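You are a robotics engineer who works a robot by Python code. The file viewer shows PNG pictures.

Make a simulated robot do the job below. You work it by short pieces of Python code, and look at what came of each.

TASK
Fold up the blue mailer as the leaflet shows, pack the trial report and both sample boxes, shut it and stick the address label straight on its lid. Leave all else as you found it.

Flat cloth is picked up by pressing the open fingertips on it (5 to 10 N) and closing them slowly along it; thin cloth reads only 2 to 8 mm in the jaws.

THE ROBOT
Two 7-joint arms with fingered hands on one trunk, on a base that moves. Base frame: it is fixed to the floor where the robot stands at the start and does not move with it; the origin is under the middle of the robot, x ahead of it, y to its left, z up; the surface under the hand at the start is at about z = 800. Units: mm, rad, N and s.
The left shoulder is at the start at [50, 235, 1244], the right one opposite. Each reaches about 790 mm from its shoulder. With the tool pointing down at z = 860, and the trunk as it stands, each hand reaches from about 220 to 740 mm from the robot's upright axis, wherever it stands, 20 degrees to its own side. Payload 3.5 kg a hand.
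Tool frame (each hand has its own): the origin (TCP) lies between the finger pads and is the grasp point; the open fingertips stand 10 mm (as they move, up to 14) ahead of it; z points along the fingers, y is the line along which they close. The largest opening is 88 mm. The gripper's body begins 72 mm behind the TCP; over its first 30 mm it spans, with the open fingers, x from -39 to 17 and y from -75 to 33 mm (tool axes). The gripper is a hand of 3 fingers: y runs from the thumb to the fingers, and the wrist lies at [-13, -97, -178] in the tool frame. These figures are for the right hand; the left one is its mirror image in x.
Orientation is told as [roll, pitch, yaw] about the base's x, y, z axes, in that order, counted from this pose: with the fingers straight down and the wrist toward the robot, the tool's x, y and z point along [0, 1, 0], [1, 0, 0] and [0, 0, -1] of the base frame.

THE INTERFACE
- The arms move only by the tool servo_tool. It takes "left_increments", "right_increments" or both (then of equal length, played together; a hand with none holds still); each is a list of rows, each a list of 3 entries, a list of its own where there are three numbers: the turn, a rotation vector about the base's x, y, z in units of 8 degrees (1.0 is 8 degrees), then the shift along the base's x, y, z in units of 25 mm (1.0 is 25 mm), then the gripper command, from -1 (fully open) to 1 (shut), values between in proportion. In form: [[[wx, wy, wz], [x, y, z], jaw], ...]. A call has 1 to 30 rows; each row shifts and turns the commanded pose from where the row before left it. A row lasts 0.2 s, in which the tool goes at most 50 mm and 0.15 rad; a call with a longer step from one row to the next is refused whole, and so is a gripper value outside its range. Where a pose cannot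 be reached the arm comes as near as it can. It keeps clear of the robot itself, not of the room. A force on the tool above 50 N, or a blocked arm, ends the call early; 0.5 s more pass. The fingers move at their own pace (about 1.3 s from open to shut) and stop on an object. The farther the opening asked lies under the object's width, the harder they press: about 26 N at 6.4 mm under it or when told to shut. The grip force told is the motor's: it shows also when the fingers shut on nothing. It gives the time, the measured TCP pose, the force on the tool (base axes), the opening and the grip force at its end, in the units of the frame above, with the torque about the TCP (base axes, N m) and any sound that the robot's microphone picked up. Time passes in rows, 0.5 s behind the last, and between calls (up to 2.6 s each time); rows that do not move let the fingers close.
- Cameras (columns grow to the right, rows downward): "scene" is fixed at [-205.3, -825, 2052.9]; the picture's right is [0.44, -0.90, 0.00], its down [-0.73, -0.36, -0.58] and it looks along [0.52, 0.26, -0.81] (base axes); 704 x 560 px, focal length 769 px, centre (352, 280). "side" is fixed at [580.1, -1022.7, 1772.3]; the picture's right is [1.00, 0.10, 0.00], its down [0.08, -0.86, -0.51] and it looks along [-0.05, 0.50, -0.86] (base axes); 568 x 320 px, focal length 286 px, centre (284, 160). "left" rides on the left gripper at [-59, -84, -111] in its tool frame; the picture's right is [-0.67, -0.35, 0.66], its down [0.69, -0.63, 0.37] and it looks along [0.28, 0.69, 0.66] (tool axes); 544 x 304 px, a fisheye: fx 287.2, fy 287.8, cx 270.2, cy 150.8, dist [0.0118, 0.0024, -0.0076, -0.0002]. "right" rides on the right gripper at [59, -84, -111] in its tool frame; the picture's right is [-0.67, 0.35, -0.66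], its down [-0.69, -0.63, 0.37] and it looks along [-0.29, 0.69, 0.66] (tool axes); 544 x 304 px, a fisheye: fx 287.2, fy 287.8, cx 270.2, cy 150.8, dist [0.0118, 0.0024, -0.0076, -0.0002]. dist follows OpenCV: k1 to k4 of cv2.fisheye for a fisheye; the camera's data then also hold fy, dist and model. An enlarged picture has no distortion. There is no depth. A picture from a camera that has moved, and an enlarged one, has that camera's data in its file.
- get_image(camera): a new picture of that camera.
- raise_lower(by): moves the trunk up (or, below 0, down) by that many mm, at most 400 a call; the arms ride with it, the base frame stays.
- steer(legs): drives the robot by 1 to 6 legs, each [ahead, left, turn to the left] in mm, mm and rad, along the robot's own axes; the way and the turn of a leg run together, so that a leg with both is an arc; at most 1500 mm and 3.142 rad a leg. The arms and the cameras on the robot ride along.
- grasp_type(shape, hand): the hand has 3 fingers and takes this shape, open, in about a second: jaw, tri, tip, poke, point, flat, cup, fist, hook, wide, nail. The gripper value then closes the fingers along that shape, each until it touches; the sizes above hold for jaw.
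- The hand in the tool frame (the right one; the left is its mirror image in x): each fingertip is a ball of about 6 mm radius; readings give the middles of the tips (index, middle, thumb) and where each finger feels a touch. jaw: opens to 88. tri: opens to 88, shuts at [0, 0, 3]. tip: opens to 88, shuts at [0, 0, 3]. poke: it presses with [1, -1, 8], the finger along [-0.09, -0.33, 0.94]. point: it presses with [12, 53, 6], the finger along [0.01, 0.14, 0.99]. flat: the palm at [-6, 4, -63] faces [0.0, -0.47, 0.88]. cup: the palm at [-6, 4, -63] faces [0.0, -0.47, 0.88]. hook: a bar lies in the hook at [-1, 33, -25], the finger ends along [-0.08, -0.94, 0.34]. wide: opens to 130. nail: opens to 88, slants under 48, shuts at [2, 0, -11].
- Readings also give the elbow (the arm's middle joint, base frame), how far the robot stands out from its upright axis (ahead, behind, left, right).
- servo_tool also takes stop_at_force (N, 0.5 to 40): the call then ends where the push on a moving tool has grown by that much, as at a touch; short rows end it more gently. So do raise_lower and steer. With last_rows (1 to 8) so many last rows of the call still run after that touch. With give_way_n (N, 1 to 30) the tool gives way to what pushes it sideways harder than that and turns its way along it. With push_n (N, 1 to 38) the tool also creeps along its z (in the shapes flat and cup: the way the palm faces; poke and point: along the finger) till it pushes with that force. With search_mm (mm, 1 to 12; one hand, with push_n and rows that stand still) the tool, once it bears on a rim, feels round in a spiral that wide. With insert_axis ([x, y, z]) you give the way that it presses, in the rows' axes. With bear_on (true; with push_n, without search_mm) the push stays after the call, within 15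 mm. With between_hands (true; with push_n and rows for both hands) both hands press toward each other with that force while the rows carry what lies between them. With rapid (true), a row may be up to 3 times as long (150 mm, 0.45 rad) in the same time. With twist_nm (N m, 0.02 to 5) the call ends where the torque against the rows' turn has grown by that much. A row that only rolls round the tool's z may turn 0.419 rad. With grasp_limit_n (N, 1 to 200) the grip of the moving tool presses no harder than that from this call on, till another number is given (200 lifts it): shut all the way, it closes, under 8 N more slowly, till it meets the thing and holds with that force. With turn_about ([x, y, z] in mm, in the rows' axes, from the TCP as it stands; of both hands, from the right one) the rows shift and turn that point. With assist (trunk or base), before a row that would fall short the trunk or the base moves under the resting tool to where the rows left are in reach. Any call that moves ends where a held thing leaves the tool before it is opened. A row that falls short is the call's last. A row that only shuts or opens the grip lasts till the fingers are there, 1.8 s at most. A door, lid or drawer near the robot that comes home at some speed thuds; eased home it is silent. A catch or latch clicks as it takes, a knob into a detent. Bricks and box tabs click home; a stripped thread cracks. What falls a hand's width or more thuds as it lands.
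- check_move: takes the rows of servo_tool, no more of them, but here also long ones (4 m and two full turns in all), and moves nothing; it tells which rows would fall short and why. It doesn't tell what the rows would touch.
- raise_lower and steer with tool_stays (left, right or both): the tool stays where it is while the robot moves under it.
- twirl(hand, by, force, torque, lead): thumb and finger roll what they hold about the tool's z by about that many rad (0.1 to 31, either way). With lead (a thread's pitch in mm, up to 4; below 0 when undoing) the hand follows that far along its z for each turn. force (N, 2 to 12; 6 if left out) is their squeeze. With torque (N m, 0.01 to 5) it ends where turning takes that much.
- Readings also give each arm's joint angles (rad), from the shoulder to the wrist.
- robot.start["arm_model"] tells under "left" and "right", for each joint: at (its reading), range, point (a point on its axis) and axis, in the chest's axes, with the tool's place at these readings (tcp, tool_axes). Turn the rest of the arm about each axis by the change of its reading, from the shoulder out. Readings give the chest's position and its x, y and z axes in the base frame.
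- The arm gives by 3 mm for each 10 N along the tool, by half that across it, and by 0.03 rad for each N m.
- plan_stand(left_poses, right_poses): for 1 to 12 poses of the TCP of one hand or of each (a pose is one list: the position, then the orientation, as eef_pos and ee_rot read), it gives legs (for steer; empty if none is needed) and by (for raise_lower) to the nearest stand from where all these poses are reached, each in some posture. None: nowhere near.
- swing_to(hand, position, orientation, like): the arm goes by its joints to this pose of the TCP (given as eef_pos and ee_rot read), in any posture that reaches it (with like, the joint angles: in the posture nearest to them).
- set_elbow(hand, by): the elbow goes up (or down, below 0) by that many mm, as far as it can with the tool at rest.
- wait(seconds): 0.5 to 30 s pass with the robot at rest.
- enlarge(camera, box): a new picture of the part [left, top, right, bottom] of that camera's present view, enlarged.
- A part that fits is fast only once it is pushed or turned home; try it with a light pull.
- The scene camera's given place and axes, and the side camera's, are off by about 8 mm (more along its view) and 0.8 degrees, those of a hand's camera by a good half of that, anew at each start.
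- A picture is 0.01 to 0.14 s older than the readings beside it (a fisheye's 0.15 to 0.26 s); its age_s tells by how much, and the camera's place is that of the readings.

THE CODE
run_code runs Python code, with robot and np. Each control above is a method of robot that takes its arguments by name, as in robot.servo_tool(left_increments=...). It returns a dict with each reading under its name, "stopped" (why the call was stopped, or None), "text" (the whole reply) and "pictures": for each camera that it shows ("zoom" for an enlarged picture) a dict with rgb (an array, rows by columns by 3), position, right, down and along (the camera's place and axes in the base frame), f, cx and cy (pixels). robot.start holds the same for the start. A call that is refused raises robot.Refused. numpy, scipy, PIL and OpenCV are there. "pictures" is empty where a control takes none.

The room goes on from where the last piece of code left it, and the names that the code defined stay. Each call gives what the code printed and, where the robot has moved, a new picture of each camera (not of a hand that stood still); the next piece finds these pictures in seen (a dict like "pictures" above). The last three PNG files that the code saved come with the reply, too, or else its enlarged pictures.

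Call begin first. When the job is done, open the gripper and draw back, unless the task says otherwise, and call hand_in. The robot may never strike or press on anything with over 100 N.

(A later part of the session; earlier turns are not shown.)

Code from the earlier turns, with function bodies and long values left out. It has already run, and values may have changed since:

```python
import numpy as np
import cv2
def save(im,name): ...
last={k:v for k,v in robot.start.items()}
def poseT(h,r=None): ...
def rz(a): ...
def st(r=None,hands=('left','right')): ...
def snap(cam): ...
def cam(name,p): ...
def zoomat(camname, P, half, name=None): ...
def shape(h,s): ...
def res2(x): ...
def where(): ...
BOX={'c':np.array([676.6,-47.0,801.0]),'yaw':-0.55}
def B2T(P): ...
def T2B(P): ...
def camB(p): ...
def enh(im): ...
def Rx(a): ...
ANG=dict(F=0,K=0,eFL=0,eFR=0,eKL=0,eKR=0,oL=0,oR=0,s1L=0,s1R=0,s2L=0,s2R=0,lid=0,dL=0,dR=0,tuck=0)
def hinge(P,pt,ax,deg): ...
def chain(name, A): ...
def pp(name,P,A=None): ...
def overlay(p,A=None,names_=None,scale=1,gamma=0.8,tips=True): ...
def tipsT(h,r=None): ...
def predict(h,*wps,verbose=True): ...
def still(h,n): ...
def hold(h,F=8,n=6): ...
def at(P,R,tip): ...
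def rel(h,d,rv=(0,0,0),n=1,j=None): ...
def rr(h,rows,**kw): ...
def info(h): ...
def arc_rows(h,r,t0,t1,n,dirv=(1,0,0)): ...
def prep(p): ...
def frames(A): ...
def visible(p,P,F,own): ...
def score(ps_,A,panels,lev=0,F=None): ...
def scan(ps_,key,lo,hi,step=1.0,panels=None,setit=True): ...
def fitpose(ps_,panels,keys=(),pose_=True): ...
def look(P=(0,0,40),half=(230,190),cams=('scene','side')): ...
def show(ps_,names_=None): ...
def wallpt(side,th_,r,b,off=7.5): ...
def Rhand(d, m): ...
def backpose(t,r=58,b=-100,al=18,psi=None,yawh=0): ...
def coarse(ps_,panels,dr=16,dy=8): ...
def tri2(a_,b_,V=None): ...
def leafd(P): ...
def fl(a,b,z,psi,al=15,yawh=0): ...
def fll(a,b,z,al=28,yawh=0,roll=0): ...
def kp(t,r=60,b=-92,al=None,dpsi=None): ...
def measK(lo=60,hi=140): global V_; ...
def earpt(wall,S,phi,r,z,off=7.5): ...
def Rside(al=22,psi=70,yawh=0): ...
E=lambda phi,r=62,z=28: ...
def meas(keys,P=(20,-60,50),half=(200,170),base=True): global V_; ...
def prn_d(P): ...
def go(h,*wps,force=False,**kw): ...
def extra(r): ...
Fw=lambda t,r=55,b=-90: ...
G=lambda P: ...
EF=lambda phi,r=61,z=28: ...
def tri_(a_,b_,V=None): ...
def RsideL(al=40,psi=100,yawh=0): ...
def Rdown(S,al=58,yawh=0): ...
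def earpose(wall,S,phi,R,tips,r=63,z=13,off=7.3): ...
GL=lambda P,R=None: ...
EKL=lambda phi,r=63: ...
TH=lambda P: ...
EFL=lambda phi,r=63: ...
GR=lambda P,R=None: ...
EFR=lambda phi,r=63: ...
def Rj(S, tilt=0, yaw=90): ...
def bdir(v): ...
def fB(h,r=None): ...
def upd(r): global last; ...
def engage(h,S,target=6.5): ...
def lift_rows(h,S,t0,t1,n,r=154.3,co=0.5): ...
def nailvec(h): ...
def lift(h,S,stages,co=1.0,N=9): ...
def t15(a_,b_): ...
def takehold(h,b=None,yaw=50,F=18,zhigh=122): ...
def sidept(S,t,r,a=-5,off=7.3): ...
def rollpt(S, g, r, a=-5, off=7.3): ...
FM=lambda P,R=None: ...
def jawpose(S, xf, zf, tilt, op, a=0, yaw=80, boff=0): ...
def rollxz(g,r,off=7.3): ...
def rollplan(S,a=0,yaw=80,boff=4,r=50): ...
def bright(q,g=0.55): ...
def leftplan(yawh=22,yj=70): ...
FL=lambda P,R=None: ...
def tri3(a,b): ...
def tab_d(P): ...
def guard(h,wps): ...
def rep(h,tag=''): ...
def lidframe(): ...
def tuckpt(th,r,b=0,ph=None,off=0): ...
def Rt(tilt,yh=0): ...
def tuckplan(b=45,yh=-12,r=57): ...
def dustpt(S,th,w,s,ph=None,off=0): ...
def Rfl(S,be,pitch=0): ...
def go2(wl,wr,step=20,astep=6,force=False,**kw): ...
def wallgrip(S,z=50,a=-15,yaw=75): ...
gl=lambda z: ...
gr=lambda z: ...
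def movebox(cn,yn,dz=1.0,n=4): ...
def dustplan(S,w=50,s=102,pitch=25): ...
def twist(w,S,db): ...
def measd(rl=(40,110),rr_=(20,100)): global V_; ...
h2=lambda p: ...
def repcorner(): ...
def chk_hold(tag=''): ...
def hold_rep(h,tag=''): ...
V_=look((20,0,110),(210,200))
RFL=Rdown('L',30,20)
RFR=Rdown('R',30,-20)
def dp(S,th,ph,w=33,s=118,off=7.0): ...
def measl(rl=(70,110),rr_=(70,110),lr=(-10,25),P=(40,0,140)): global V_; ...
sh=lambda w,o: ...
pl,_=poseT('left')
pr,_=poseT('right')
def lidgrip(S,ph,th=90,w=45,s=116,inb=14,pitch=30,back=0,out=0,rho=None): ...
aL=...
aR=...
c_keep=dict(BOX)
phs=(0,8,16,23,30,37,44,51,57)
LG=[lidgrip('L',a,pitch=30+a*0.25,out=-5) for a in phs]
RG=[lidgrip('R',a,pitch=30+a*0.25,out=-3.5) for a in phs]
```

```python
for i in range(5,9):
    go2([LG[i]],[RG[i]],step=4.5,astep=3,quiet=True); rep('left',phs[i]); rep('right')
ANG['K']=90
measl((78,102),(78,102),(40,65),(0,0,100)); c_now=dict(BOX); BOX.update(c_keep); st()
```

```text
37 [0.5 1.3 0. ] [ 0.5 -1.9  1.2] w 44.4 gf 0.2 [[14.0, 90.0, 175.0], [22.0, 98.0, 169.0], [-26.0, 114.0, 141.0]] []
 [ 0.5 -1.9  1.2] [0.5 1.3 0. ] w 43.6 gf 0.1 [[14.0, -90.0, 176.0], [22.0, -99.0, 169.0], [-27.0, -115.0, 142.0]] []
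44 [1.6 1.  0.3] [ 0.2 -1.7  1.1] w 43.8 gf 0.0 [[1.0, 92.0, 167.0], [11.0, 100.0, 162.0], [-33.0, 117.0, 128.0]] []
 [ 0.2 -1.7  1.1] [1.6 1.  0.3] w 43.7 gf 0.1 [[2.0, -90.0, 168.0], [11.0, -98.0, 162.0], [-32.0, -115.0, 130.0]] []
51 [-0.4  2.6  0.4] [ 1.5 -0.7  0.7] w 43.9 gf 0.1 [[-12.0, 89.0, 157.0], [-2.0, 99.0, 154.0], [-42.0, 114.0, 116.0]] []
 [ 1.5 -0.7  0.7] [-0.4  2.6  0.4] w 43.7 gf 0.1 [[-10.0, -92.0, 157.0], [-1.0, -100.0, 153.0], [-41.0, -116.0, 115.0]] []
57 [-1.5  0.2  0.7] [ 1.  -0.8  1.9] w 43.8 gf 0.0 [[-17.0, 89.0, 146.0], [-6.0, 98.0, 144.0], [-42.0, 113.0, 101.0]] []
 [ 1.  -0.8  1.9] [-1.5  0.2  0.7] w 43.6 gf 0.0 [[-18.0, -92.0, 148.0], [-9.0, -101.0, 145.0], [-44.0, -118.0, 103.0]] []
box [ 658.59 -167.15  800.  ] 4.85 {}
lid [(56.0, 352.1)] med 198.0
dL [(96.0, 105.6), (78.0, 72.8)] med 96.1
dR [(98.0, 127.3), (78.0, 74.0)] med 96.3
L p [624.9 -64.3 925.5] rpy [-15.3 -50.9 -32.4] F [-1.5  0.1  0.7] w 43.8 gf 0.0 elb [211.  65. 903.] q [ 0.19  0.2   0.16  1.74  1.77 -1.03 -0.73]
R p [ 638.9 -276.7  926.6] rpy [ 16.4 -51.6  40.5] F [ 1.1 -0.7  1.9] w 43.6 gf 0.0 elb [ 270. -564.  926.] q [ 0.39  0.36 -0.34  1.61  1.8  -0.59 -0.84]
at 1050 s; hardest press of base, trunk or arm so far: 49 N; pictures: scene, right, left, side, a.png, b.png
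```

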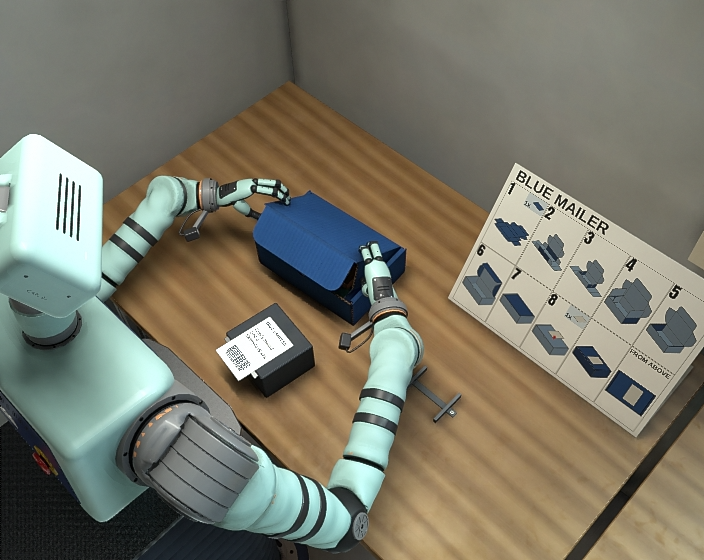

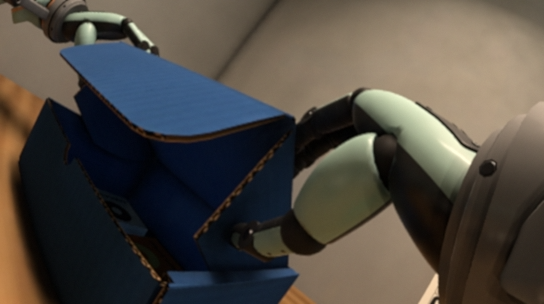

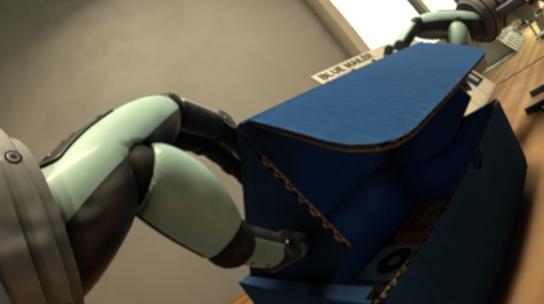

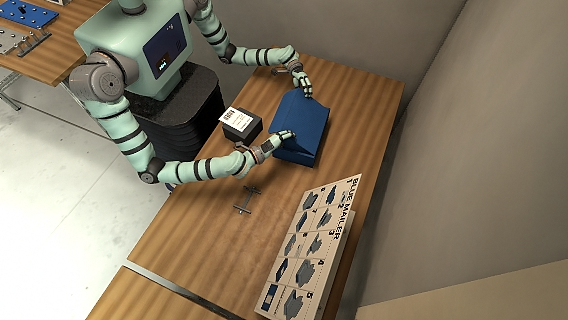

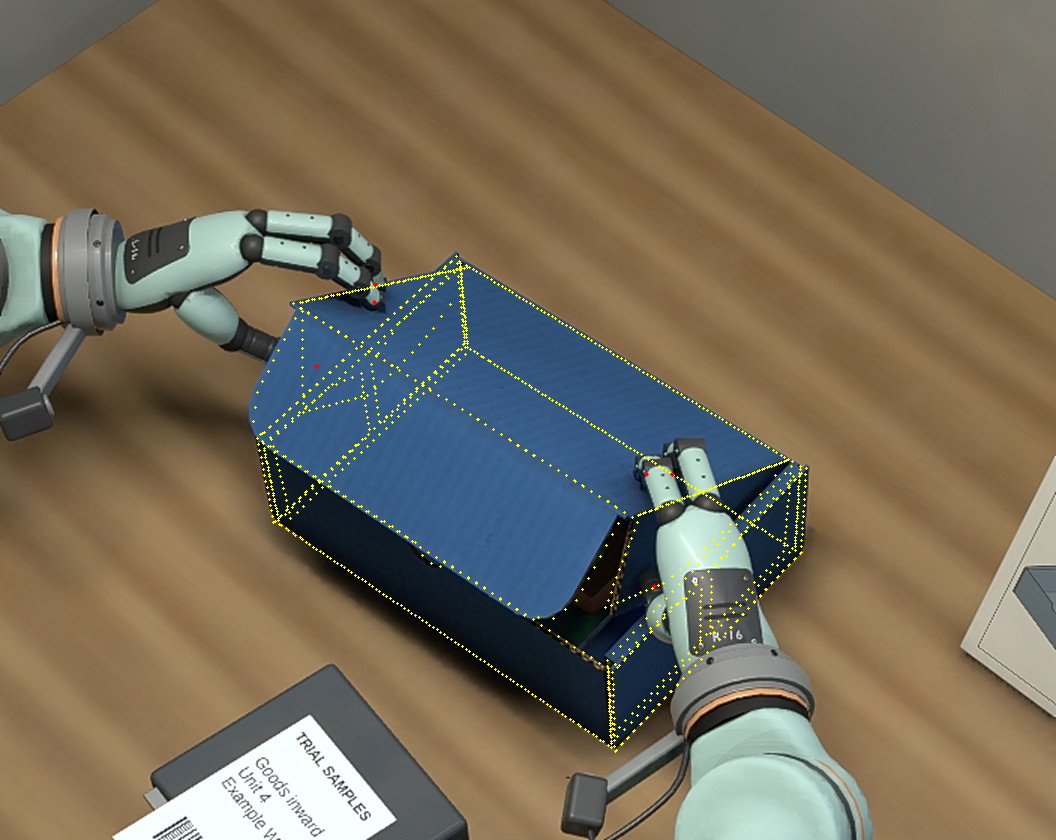

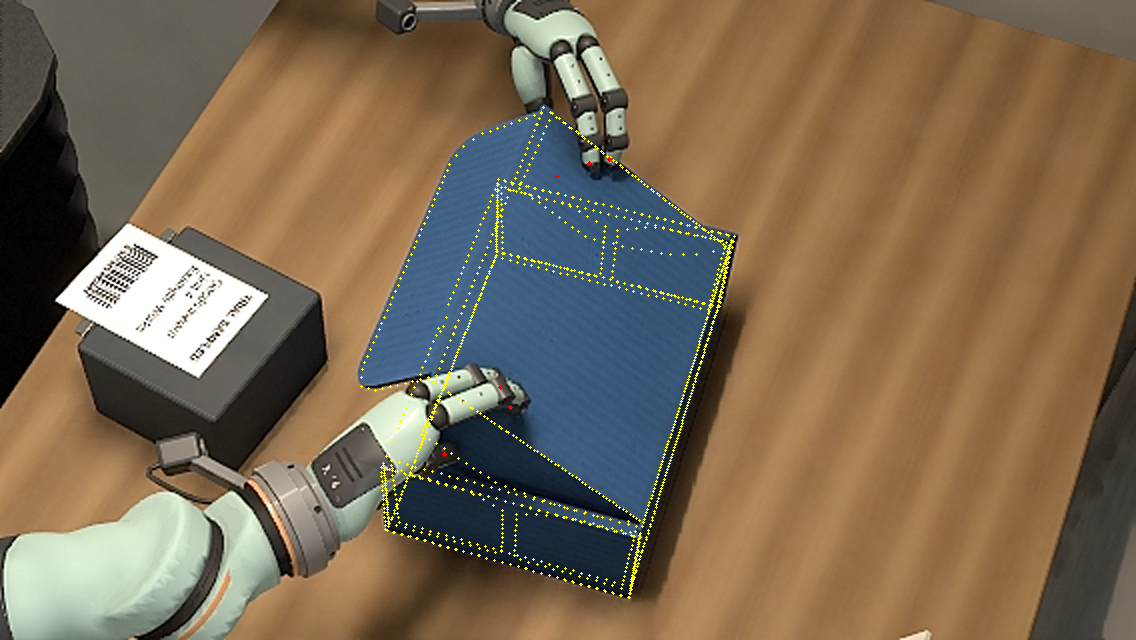

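```python
go2([lidgrip('L',58,pitch=44,out=5)],[lidgrip('R',58,pitch=44,out=6)],step=3,quiet=True); rep('left'); rep('right')
go2([lidgrip('L',54,pitch=44,out=8),lidgrip('L',46,pitch=44,out=12),lidgrip('L',40,pitch=44,out=30),lidgrip('L',40,pitch=50,out=75)],
    [lidgrip('R',54,pitch=44,out=8),lidgrip('R',46,pitch=44,out=12),lidgrip('R',40,pitch=44,out=30),lidgrip('R',40,pitch=50,out=75)],step=5,astep=3,quiet=True); rep('left'); rep('right')
ANG['dL']=ANG['dR']=88
measl((80,95),(80,95),(20,62),(0,0,100)); fitpose(V_[:2],['base','F','oR','oL','K','lid','tuck'],keys=['K','lid','tuck']); show(V_[:2])
```

```text
[ 0.3 -0.4  0.2] [1.  1.5 1.9] w 44.5 gf 0.0 [[-18.0, 99.0, 146.0], [-8.0, 109.0, 143.0], [-43.0, 123.0, 100.0]] []
 [1.  1.5 1.9] [ 0.3 -0.4  0.2] w 43.4 gf 0.1 [[-16.0, -98.0, 141.0], [-7.0, -108.0, 140.0], [-42.0, -124.0, 98.0]] []
 [-0.6 -0.5 -1. ] [-0.1  0.5 -0.4] w 44.1 gf 0.1 [[7.0, 168.0, 171.0], [15.0, 178.0, 167.0], [-30.0, 192.0, 136.0]] []
 [-0.1  0.5 -0.4] [-0.6 -0.5 -1. ] w 44.2 gf 0.1 [[8.0, -169.0, 173.0], [16.0, -179.0, 169.0], [-30.0, -194.0, 137.0]] []
box [ 659.23 -166.41  800.  ] 4.99 {}
lid [(48.0, 436.1), (33.0, 196.5), (25.0, 72.1)] med 150.2
dL [(94.0, 125.1)] med 116.5
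dR [(93.0, 189.6), (89.0, 184.1)] med 173.0
box [ 659.7  -166.08  800.  ] 4.63 {'K': np.float64(90.7), 'lid': np.float64(47.1), 'tuck': np.float64(70.2)}
at 1056 s; hardest press of base, trunk or arm so far: 49 N; pictures: scene, right, left, side, a.png, b.png
```

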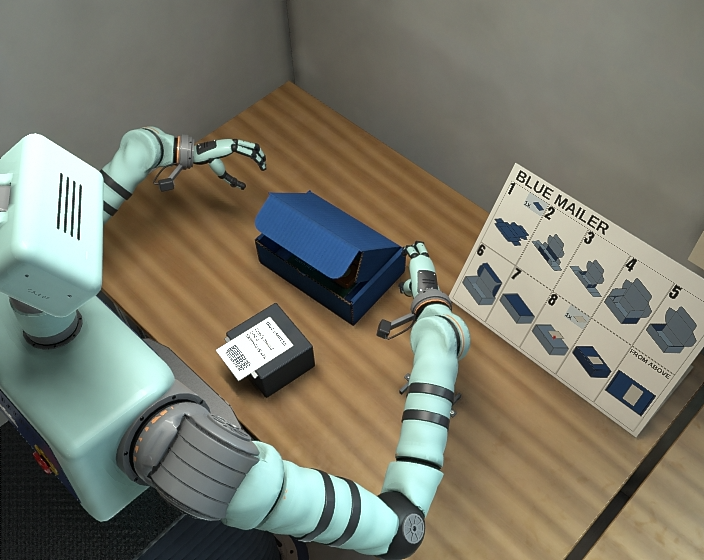

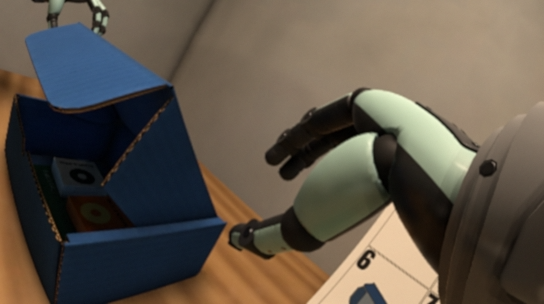

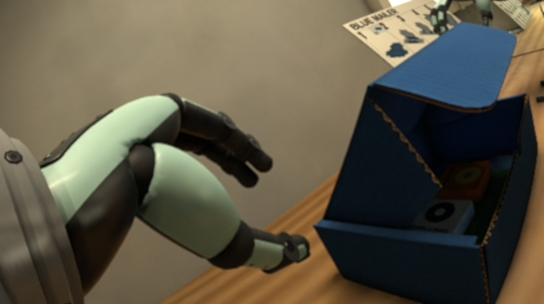

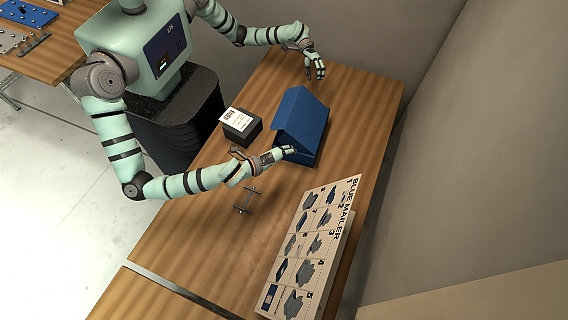

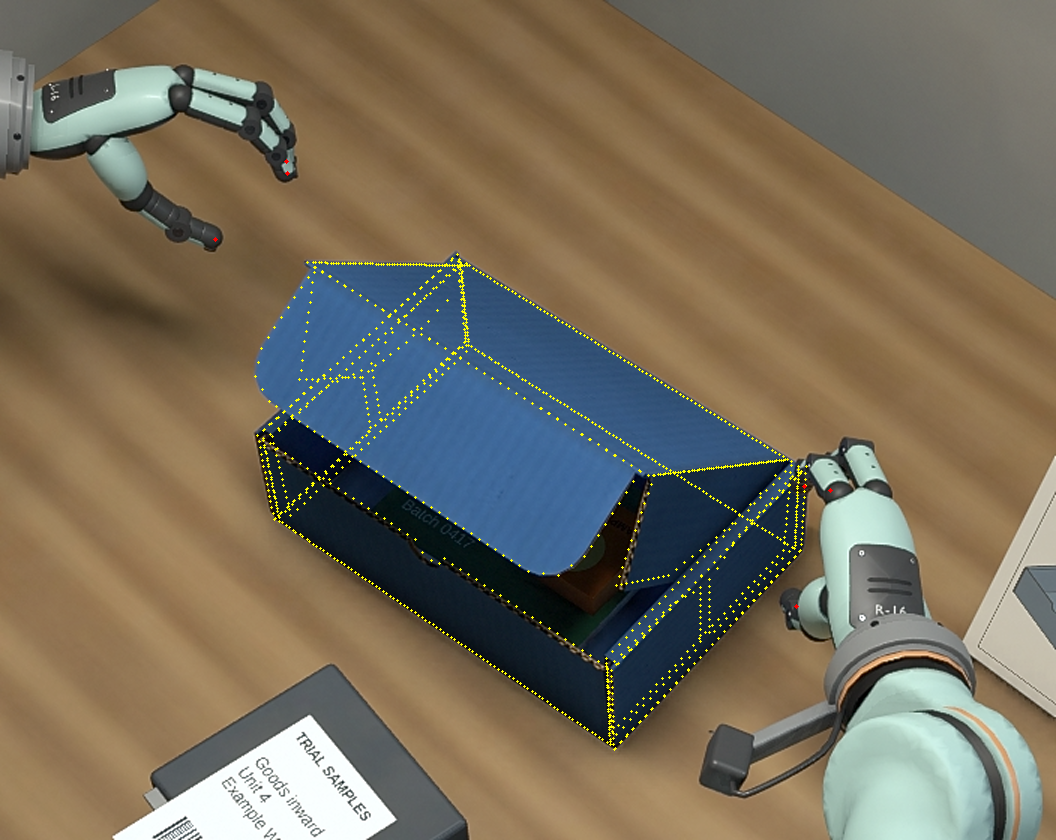

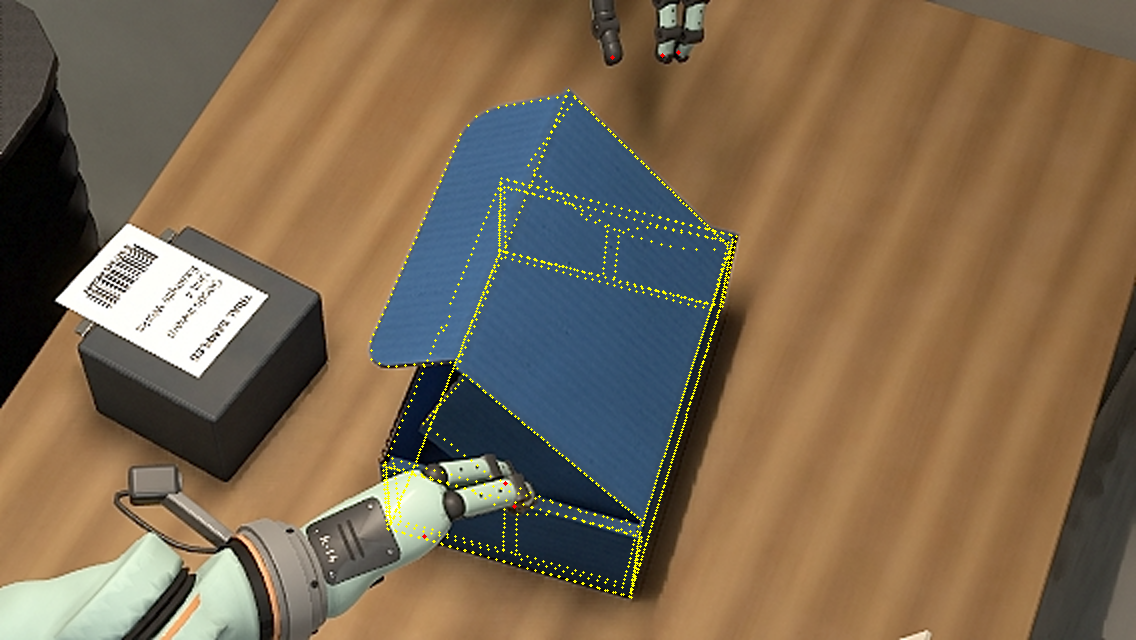

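```python
ANG.update(K=90.5,lid=47.3,dL=89,dR=89)
def tuckgrip(ph,th,b=45,r=40,sf=113,offt=7,offf=7,shift=0,op=None):
    Pt=T2B(tuckpt(th,r,b,ph,offt)); H,_=lidframe(); f=np.radians(ph); d=np.array([-np.sin(f),0,np.cos(f)]); n=np.array([np.cos(f),0,np.sin(f)])
    Pf=np.array([H[0],b,H[1]])+sf*d+offf*n
    y=Pf-Pt; L_=np.linalg.norm(y); tilt=np.degrees(np.arctan2(y[2],y[0])); R=Rt(tilt)
    return (B2T((Pt+Pf)/2+shift*d)-R@[0,0,5],R,float(1-(L_-12)/44))
tseq=[(48,70),(50,80),(53,92),(56,102),(60,106),(64,106),(69,104)]
TG=[tuckgrip(*a) for a in tseq]
for a,w in zip(tseq,TG): print(a,np.round(T2B(w[0])),round(np.degrees(np.arcsin(w[1][2,1])),1),round(w[2],2))
t0=tuckgrip(48,70,offt=17,offf=14); t00=(t0[0]+[0,0,45],t0[1],t0[2])
wr=[(B2T([-40,-170,220]),Rt(25,20)),(B2T([-50,-20,235]),t0[1],t0[2]),t00,t0]
print(guard('right',wr+TG)); predict('right',*wr,TG[3],TG[-1])
Rbs=Rj('L',0,62)
def backstop(a,z,b=78): return (at(B2T([a,b,z]),Rbs,np.array([2,50,3])),Rbs,-1)
wl=[(backstop(100,170,130)),backstop(100,130),backstop(100,60),backstop(88,60)]
print(guard('left',wl)); predict('left',*wl); print(T2B(wl[-1][0]))
```

```text
(48, 70) [-37.  45. 167.] -9.1 -0.49
(50, 80) [-39.  45. 160.] -2.5 -0.41
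(53, 92) [-41.  45. 150.] 6.0 -0.3
(56, 102) [-42.  45. 142.] 13.5 -0.19
(60, 106) [-46.  45. 132.] 19.3 -0.15
(64, 106) [-49.  45. 123.] 23.3 -0.15
(69, 104) [-54.  45. 112.] 27.4 -0.17
[]
right err 0.000 elbow [ 343. -622. 1005.] wrist [ 489. -416. 1142.] q [ 0.67  0.65 -0.47  2.12  0.85 -1.42  0.96]
right err 0.000 elbow [ 440. -425. 1078.] wrist [ 548. -206. 1230.] q [ 1.21  0.11 -0.58  1.53  1.47 -2.53  1.91]
right err 0.000 elbow [ 435. -373. 1097.] wrist [ 556. -140. 1214.] q [ 1.31 -0.04 -0.63  1.26  1.25 -2.28  1.77]
right err 0.000 elbow [ 428. -380. 1076.] wrist [ 556. -140. 1169.] q [ 1.23 -0.04 -0.7   1.25  1.15 -2.14  1.7 ]
right err 0.001 elbow [ 413. -420. 1032.] wrist [ 477. -147. 1094.] q [ 1.07  0.07 -0.99  1.54  0.67 -1.92  1.83]
right err 0.000 elbow [ 399. -435. 1010.] wrist [ 434. -150. 1027.] q [ 1.    0.1  -1.2   1.59  0.34 -1.83  1.98]
[]
left err 0.000 elbow [ 403.  150. 1077.] wrist [ 677.  104. 1152.] q [ 0.96  0.71 -0.31  1.17  1.79 -1.69 -0.2 ]
left err 0.000 elbow [ 408.  121. 1057.] wrist [ 681.   52. 1112.] q [ 0.95  0.59 -0.36  1.15  1.66 -1.58 -0.21]
left err 0.000 elbow [ 399.  106. 1032.] wrist [ 681.   52. 1042.] q [ 0.89  0.52 -0.35  1.02  1.56 -1.44 -0.39]
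left err 0.000 elbow [ 390.  114. 1025.] wrist [ 669.   51. 1042.] q [ 0.84  0.54 -0.36  1.11  1.56 -1.45 -0.35]
[ 62.76 121.21  63.  ]
at 1056 s; hardest press of base, trunk or arm so far: 49 N; pictures: none, as the robot has not moved
```

```python
go('left',*wl[:3],step=15,astep=6,quiet=True)
go('left',backstop(84,60),step=2.5,stop_at_force=1.5,quiet=True); rep('left'); print(last['stopped'],last['left_touch'])
go('right',*wr[:3],step=18,astep=6,quiet=True)
go('right',wr[3],step=8,quiet=True); rep('right')
V_=look((0,30,110),(220,200)); fitpose(V_,['base','F','oR','oL','K','lid','tuck'],keys=['K','lid','tuck']); show(V_)
```

```text
[-0.1  0.1  0.4] [-0.3  0.1  0.1] w 87.9 gf 0.1 [[88.0, 76.0, 62.0], [101.0, 81.0, 60.0], [46.0, 166.0, 64.0]] []
Traceback (most recent call last):
  File "code164", line 2, in <module>
    go('left',backstop(84,60),step=2.5,stop_at_force=1.5,quiet=True); rep('left'); print(last['stopped'],last['left_touch'])
                                                                                                         ~~~~^^^^^^^^^^^^^^
KeyError: 'left_touch'
at 1062 s; hardest press of base, trunk or arm so far: 49 N; pictures: scene, left, side
```

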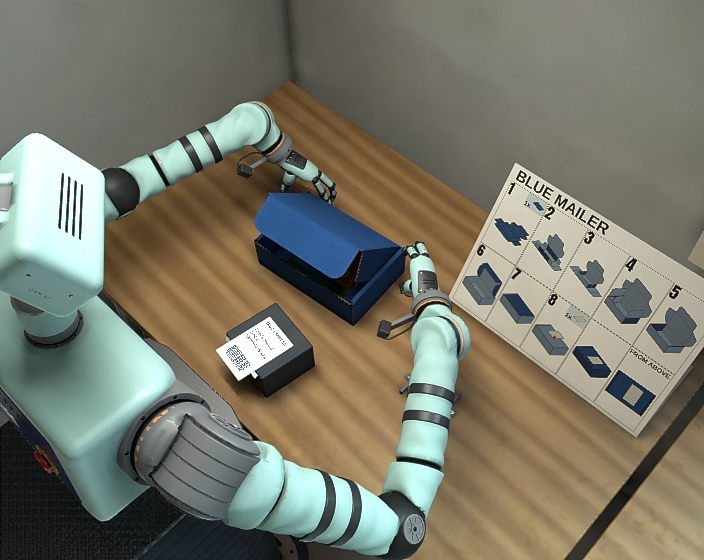

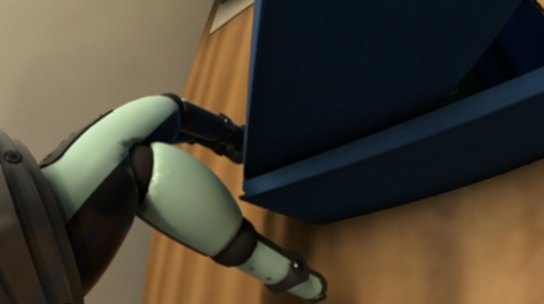

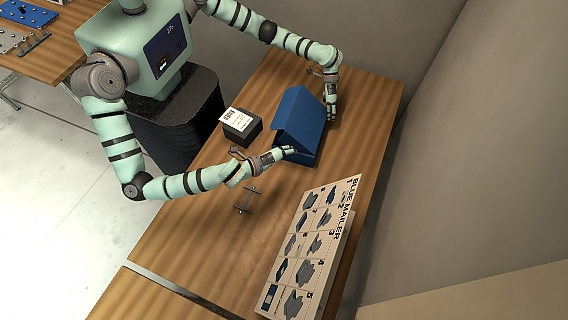

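```python
go('right',*wr[:3],step=18,astep=6,quiet=True)
go('right',wr[3],step=8,quiet=True); rep('right')
for i in (0,1,2,3):
    go('right',TG[i],step=3,astep=3,quiet=True); rep('right',tseq[i]); print('    ',last.get('right_touch'),last.get('left_touch'))
def meast(lr,tr):
    global V_
    V_=look((-30,0,100),(190,180)); fitpose(V_,['base','F','oR','oL'])
    V_+= [prep(cam(c,snap(c))) for c in ('left','right')]
    scan(V_[:2],'lid',*lr,step=0.5,panels=['lid']); scan(V_,'tuck',*tr); show([V_[0],V_[1],V_[3]])
c_keep=dict(BOX); meast((48,64),(85,115))
```

```text
[ 0.1  0.  -0.1] [0.3 0.5 0. ] w 75.3 gf 0.1 [[6.0, 51.0, 163.0], [5.0, 36.0, 163.0], [-81.0, 46.0, 181.0]] []
(48, 70) [-0.1  0.5  0.4] [ 0.7  0.8 -0.5] w 64.7 gf 0.0 [[1.0, 51.0, 158.0], [0.0, 37.0, 158.0], [-77.0, 45.0, 172.0]] []
     None None
(50, 80) [0.2 0.1 1.4] [ 0.5 -0.3  0.6] w 60.6 gf 4.3 [[-4.0, 48.0, 156.0], [-3.0, 34.0, 155.0], [-74.0, 43.0, 159.0]] []
     [[5.2, 31.6, 7.3], [-8.8, 33.1, 8.3], [-0.1, -30.7, 6.1]] None
(53, 92) [-1.2 -2.   3. ] [0.5 1.  0.1] w 54.9 gf 1.3 [[-9.0, 49.0, 150.0], [-9.0, 35.0, 149.0], [-74.0, 45.0, 143.0]] []
     [[5.1, 28.9, 7.4], [-9.8, 29.7, 6.0], [0.4, -29.5, 5.9]] None
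(56, 102) [-1.9 -1.6  2.9] [ 0.1  0.1 -0.1] w 50.1 gf 1.6 [[-12.0, 52.0, 146.0], [-11.0, 37.0, 146.0], [-72.0, 46.0, 133.0]] []
     [[5.1, 27.3, 6.5], None, [-0.8, -26.9, 5.2]] [[-11.8, 41.5, -12.7], None, None]
box [ 657.31 -167.47  800.  ] 5.32 {}
lid [(54.5, 191.8), (64.0, 117.2)] med 126.1
tuck [(103.0, 161.5), (111.0, 111.2)] med 101.7
at 1072 s; hardest press of base, trunk or arm so far: 49 N; pictures: scene, right, side, a.png, b.png, c.png
```

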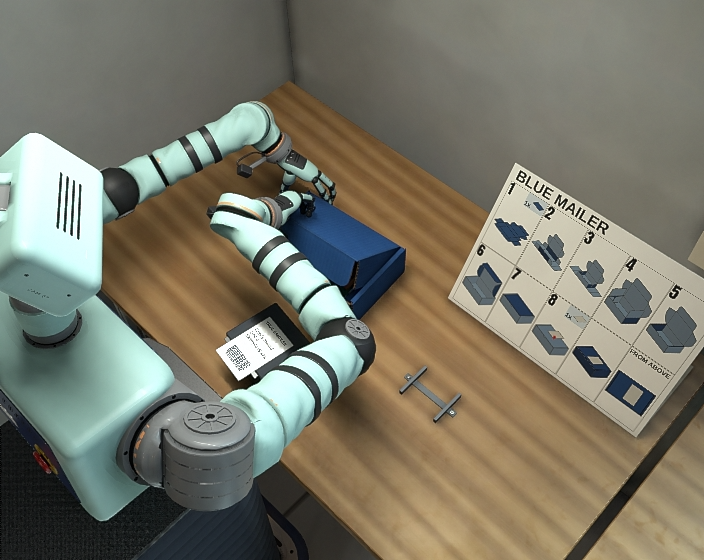

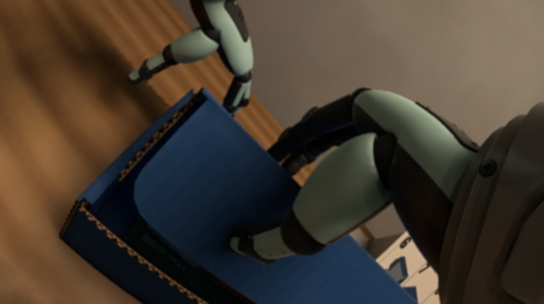

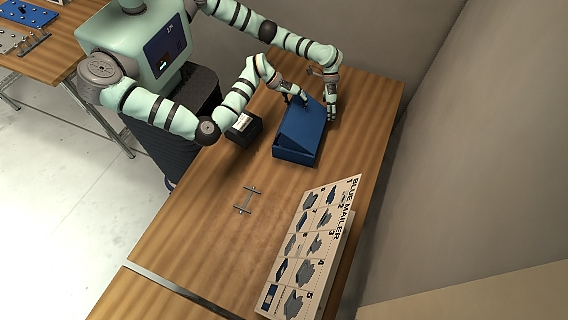

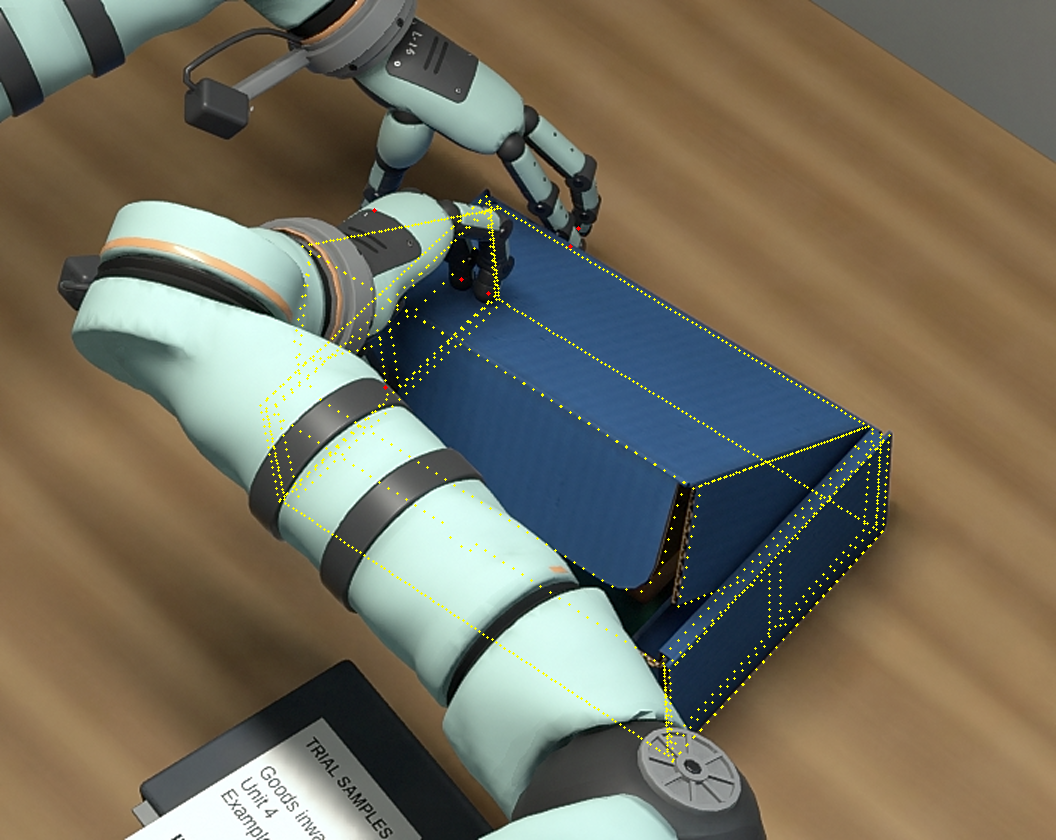

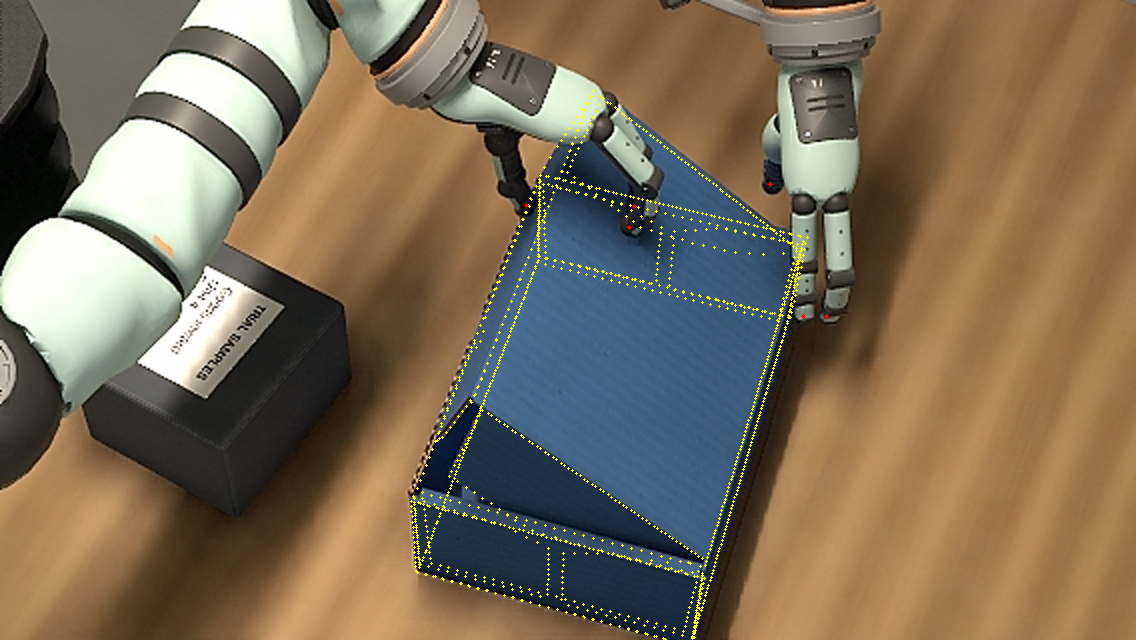

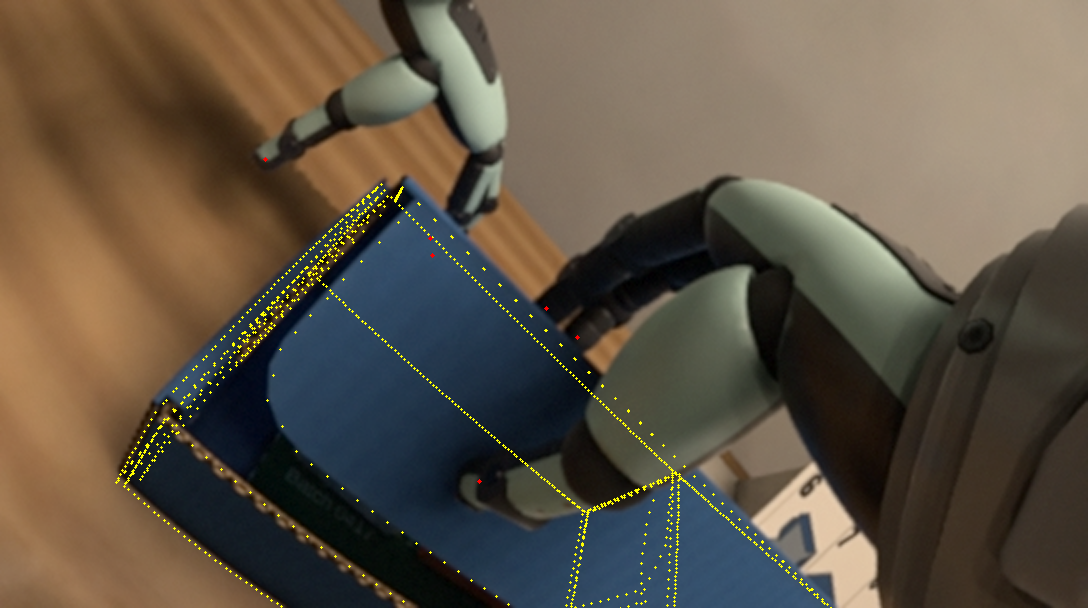

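```python
BOX.update(c_keep)
for i in (4,5):
    go('right',TG[i],step=2.5,astep=2,quiet=True); rep('right',tseq[i]); print('    ',last.get('right_touch'),last.get('left_touch'))
q=zoomat('right',B2T([-78,60,78]),70); save(bright(q,0.6),'a.png')
q=zoomat('side',B2T([-70,-70,90]),70); save(bright({'rgb':cv2.resize(q['rgb'],None,fx=2,fy=2,interpolation=cv2.INTER_CUBIC)},0.7),'b.png')
q=zoomat('scene',B2T([-70,-90,90]),70); save(bright(q,0.7),'c.png')
```

```text
(60, 106) [-4.4  1.6  3.3] [ 1.  -0.3  0.3] w 53.2 gf 0.1 [[-17.0, 51.0, 137.0], [-15.0, 36.0, 137.0], [-77.0, 46.0, 116.0]] []
     [None, None, [-0.4, -29.6, 6.3]] None
(64, 106) [-2.3  1.2  2.4] [ 1.  -1.1  0.2] w 48.6 gf 0.1 [[-19.0, 50.0, 133.0], [-19.0, 35.0, 133.0], [-77.0, 44.0, 110.0]] []
     [[5.4, 27.5, 7.0], None, [0.1, -25.6, 5.8]] [[-11.1, 40.0, -13.6], None, None]
at 1075 s; hardest press of base, trunk or arm so far: 49 N; pictures: scene, right, side, a.png, b.png, c.png
```

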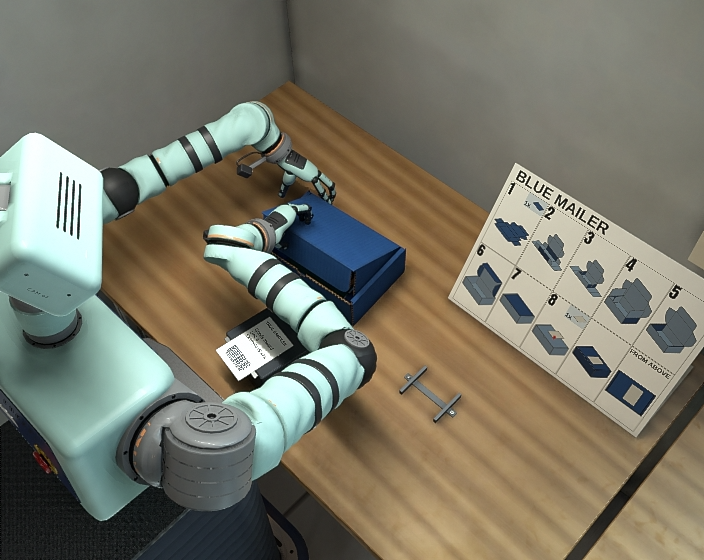

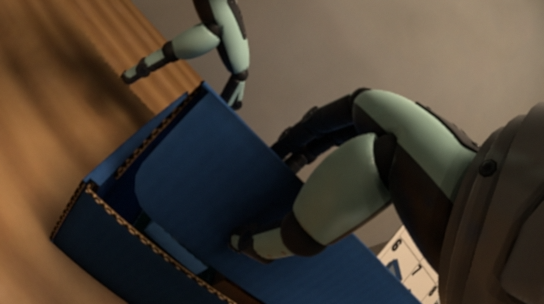

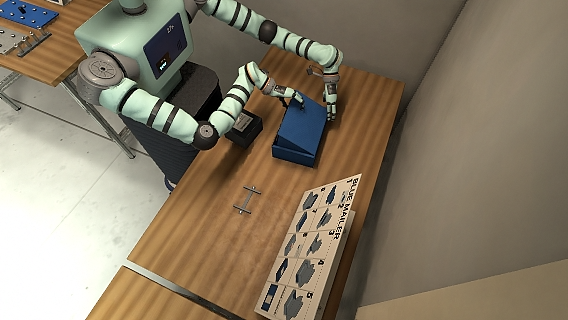

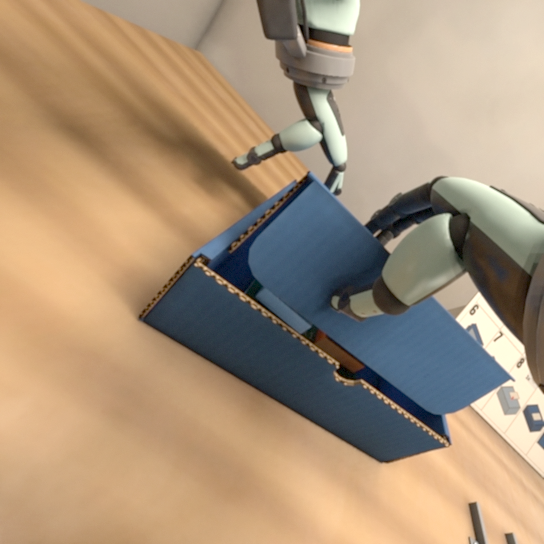

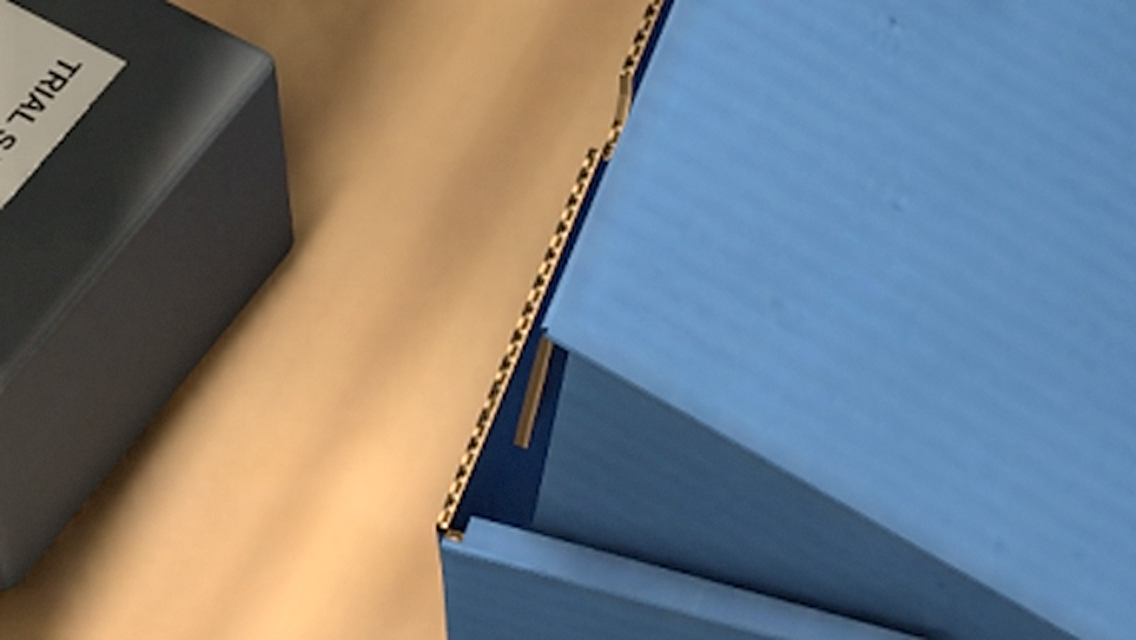

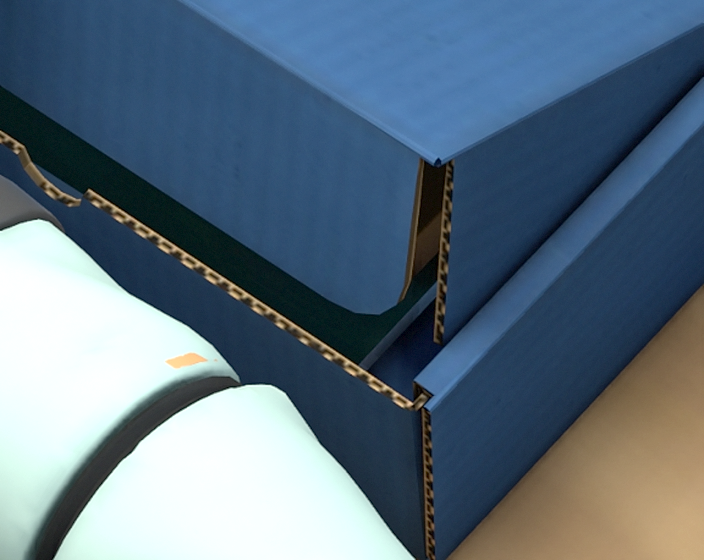

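```python
for a in ((69,104),(74,101)):
    w=tuckgrip(*a,r=37); go('right',w,step=2.5,astep=2,quiet=True,stop_at_force=12); rep('right',a); print('    ',last.get('right_touch'),last['stopped'])
q=zoomat('right',B2T([-78,60,78]),70); save(bright(q,0.6),'a.png')
q=zoomat('scene',B2T([-70,-90,90]),70); save(bright(q,0.7),'c.png')
```

```text
(69, 104) [-2.3  0.9  3.6] [0.1 0.2 0.1] w 48.6 gf 1.4 [[-24.0, 49.0, 123.0], [-24.0, 35.0, 122.0], [-81.0, 44.0, 97.0]] []
     [[5.2, 25.4, 7.6], [-9.4, 28.5, 7.5], [0.7, -28.5, 5.4]] None
(74, 101) [-0.8 -0.6  0.9] [ 0.  -0.5  0.2] w 51.6 gf 0.1 [[-28.0, 51.0, 116.0], [-27.0, 37.0, 115.0], [-86.0, 44.0, 84.0]] []
     [[4.8, 27.6, 6.9], [-9.0, 28.0, 6.8], [-0.7, -29.5, 5.2]] None
at 1078 s; hardest press of base, trunk or arm so far: 49 N; pictures: scene, right, side, a.png, c.png
```

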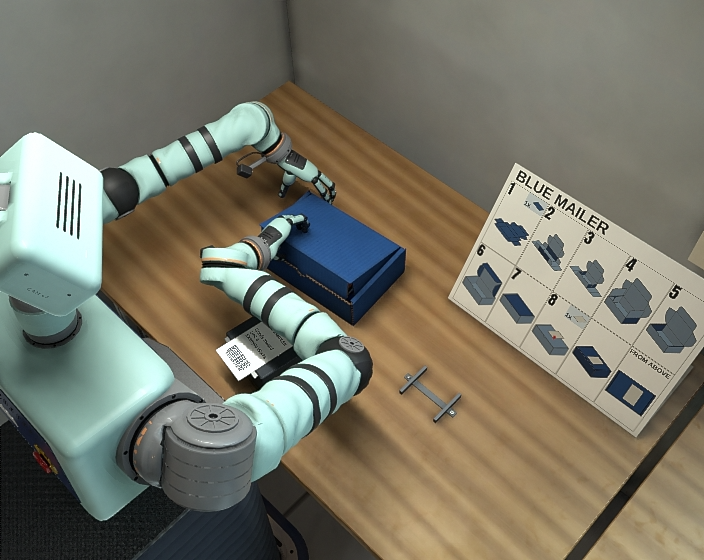

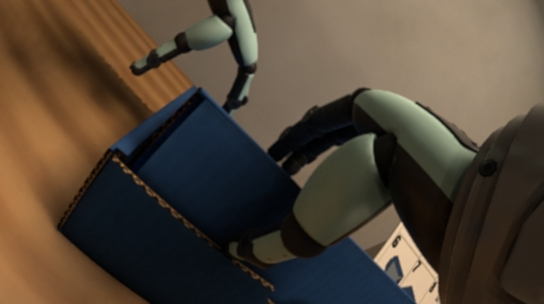

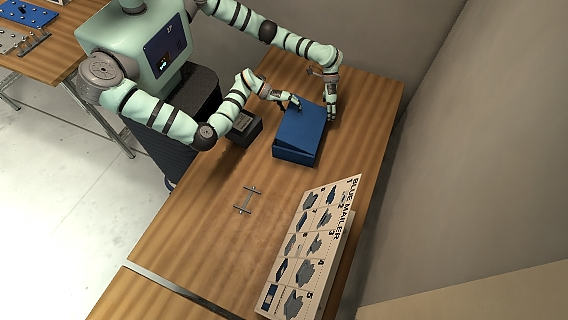

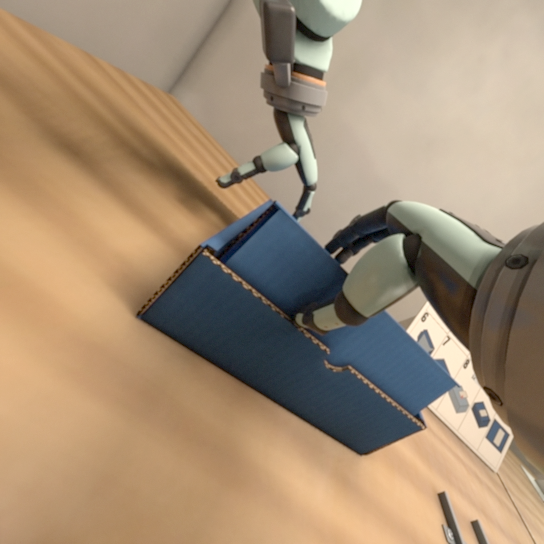

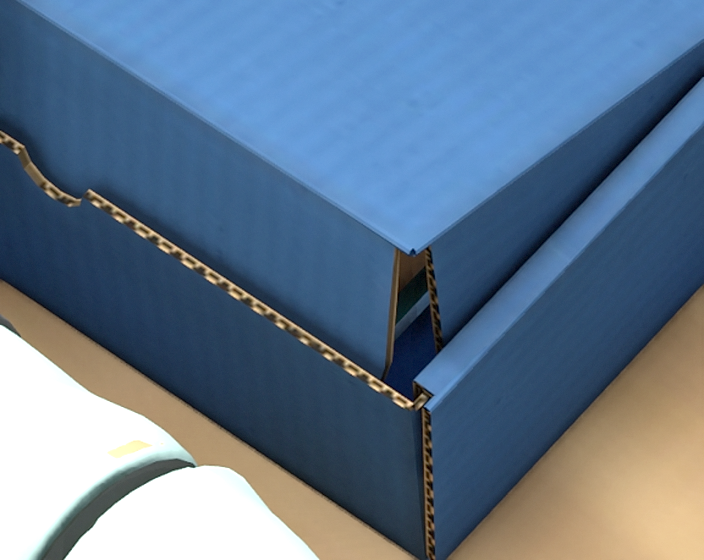

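```python
p,R=poseT('right'); R2=Rt(22)
def fing(a,z,b=45,R=R2): return (B2T([a,b,z])-R@np.array([-2,33,6.5]),R)
go('right',(p+bdir([-13,0,3]),R),step=3,quiet=True); rep('right')
go('right',fing(-45,100),fing(-48,88),step=3,astep=2,quiet=True,stop_at_force=12); rep('right'); print(last['stopped'])
go('right',fing(-48,76),step=2,astep=2,quiet=True,stop_at_force=8); rep('right'); print(last['stopped']); extra(last)
q=zoomat('right',B2T([-78,60,78]),70); save(bright(q,0.6),'a.png')
q=zoomat('scene',B2T([-40,-90,70]),90); save(bright(q,0.7),'c.png')
```

```text
[0.6 0.7 2. ] [ 0.8 -0.3  0.5] w 54.3 gf 0.1 [[-38.0, 51.0, 119.0], [-37.0, 35.0, 119.0], [-94.0, 45.0, 87.0]] []
 [1.2 0.2 0.9] [0.6 0.4 0.6] w 53.8 gf 0.0 [[-52.0, 52.0, 91.0], [-52.0, 38.0, 91.0], [-111.0, 47.0, 66.0]] []
None
 [-2.1  0.2  6.5] [-0.   0.1 -0.5] w 54.0 gf 0.1 [[-50.0, 51.0, 81.0], [-51.0, 37.0, 80.0], [-109.0, 46.0, 56.0]] []
None
  > right_touch: [-, [-8.7, 30.7, 9.4], -]
at 1084 s; hardest press of base, trunk or arm so far: 49 N; pictures: scene, right, side, a.png, c.png
```

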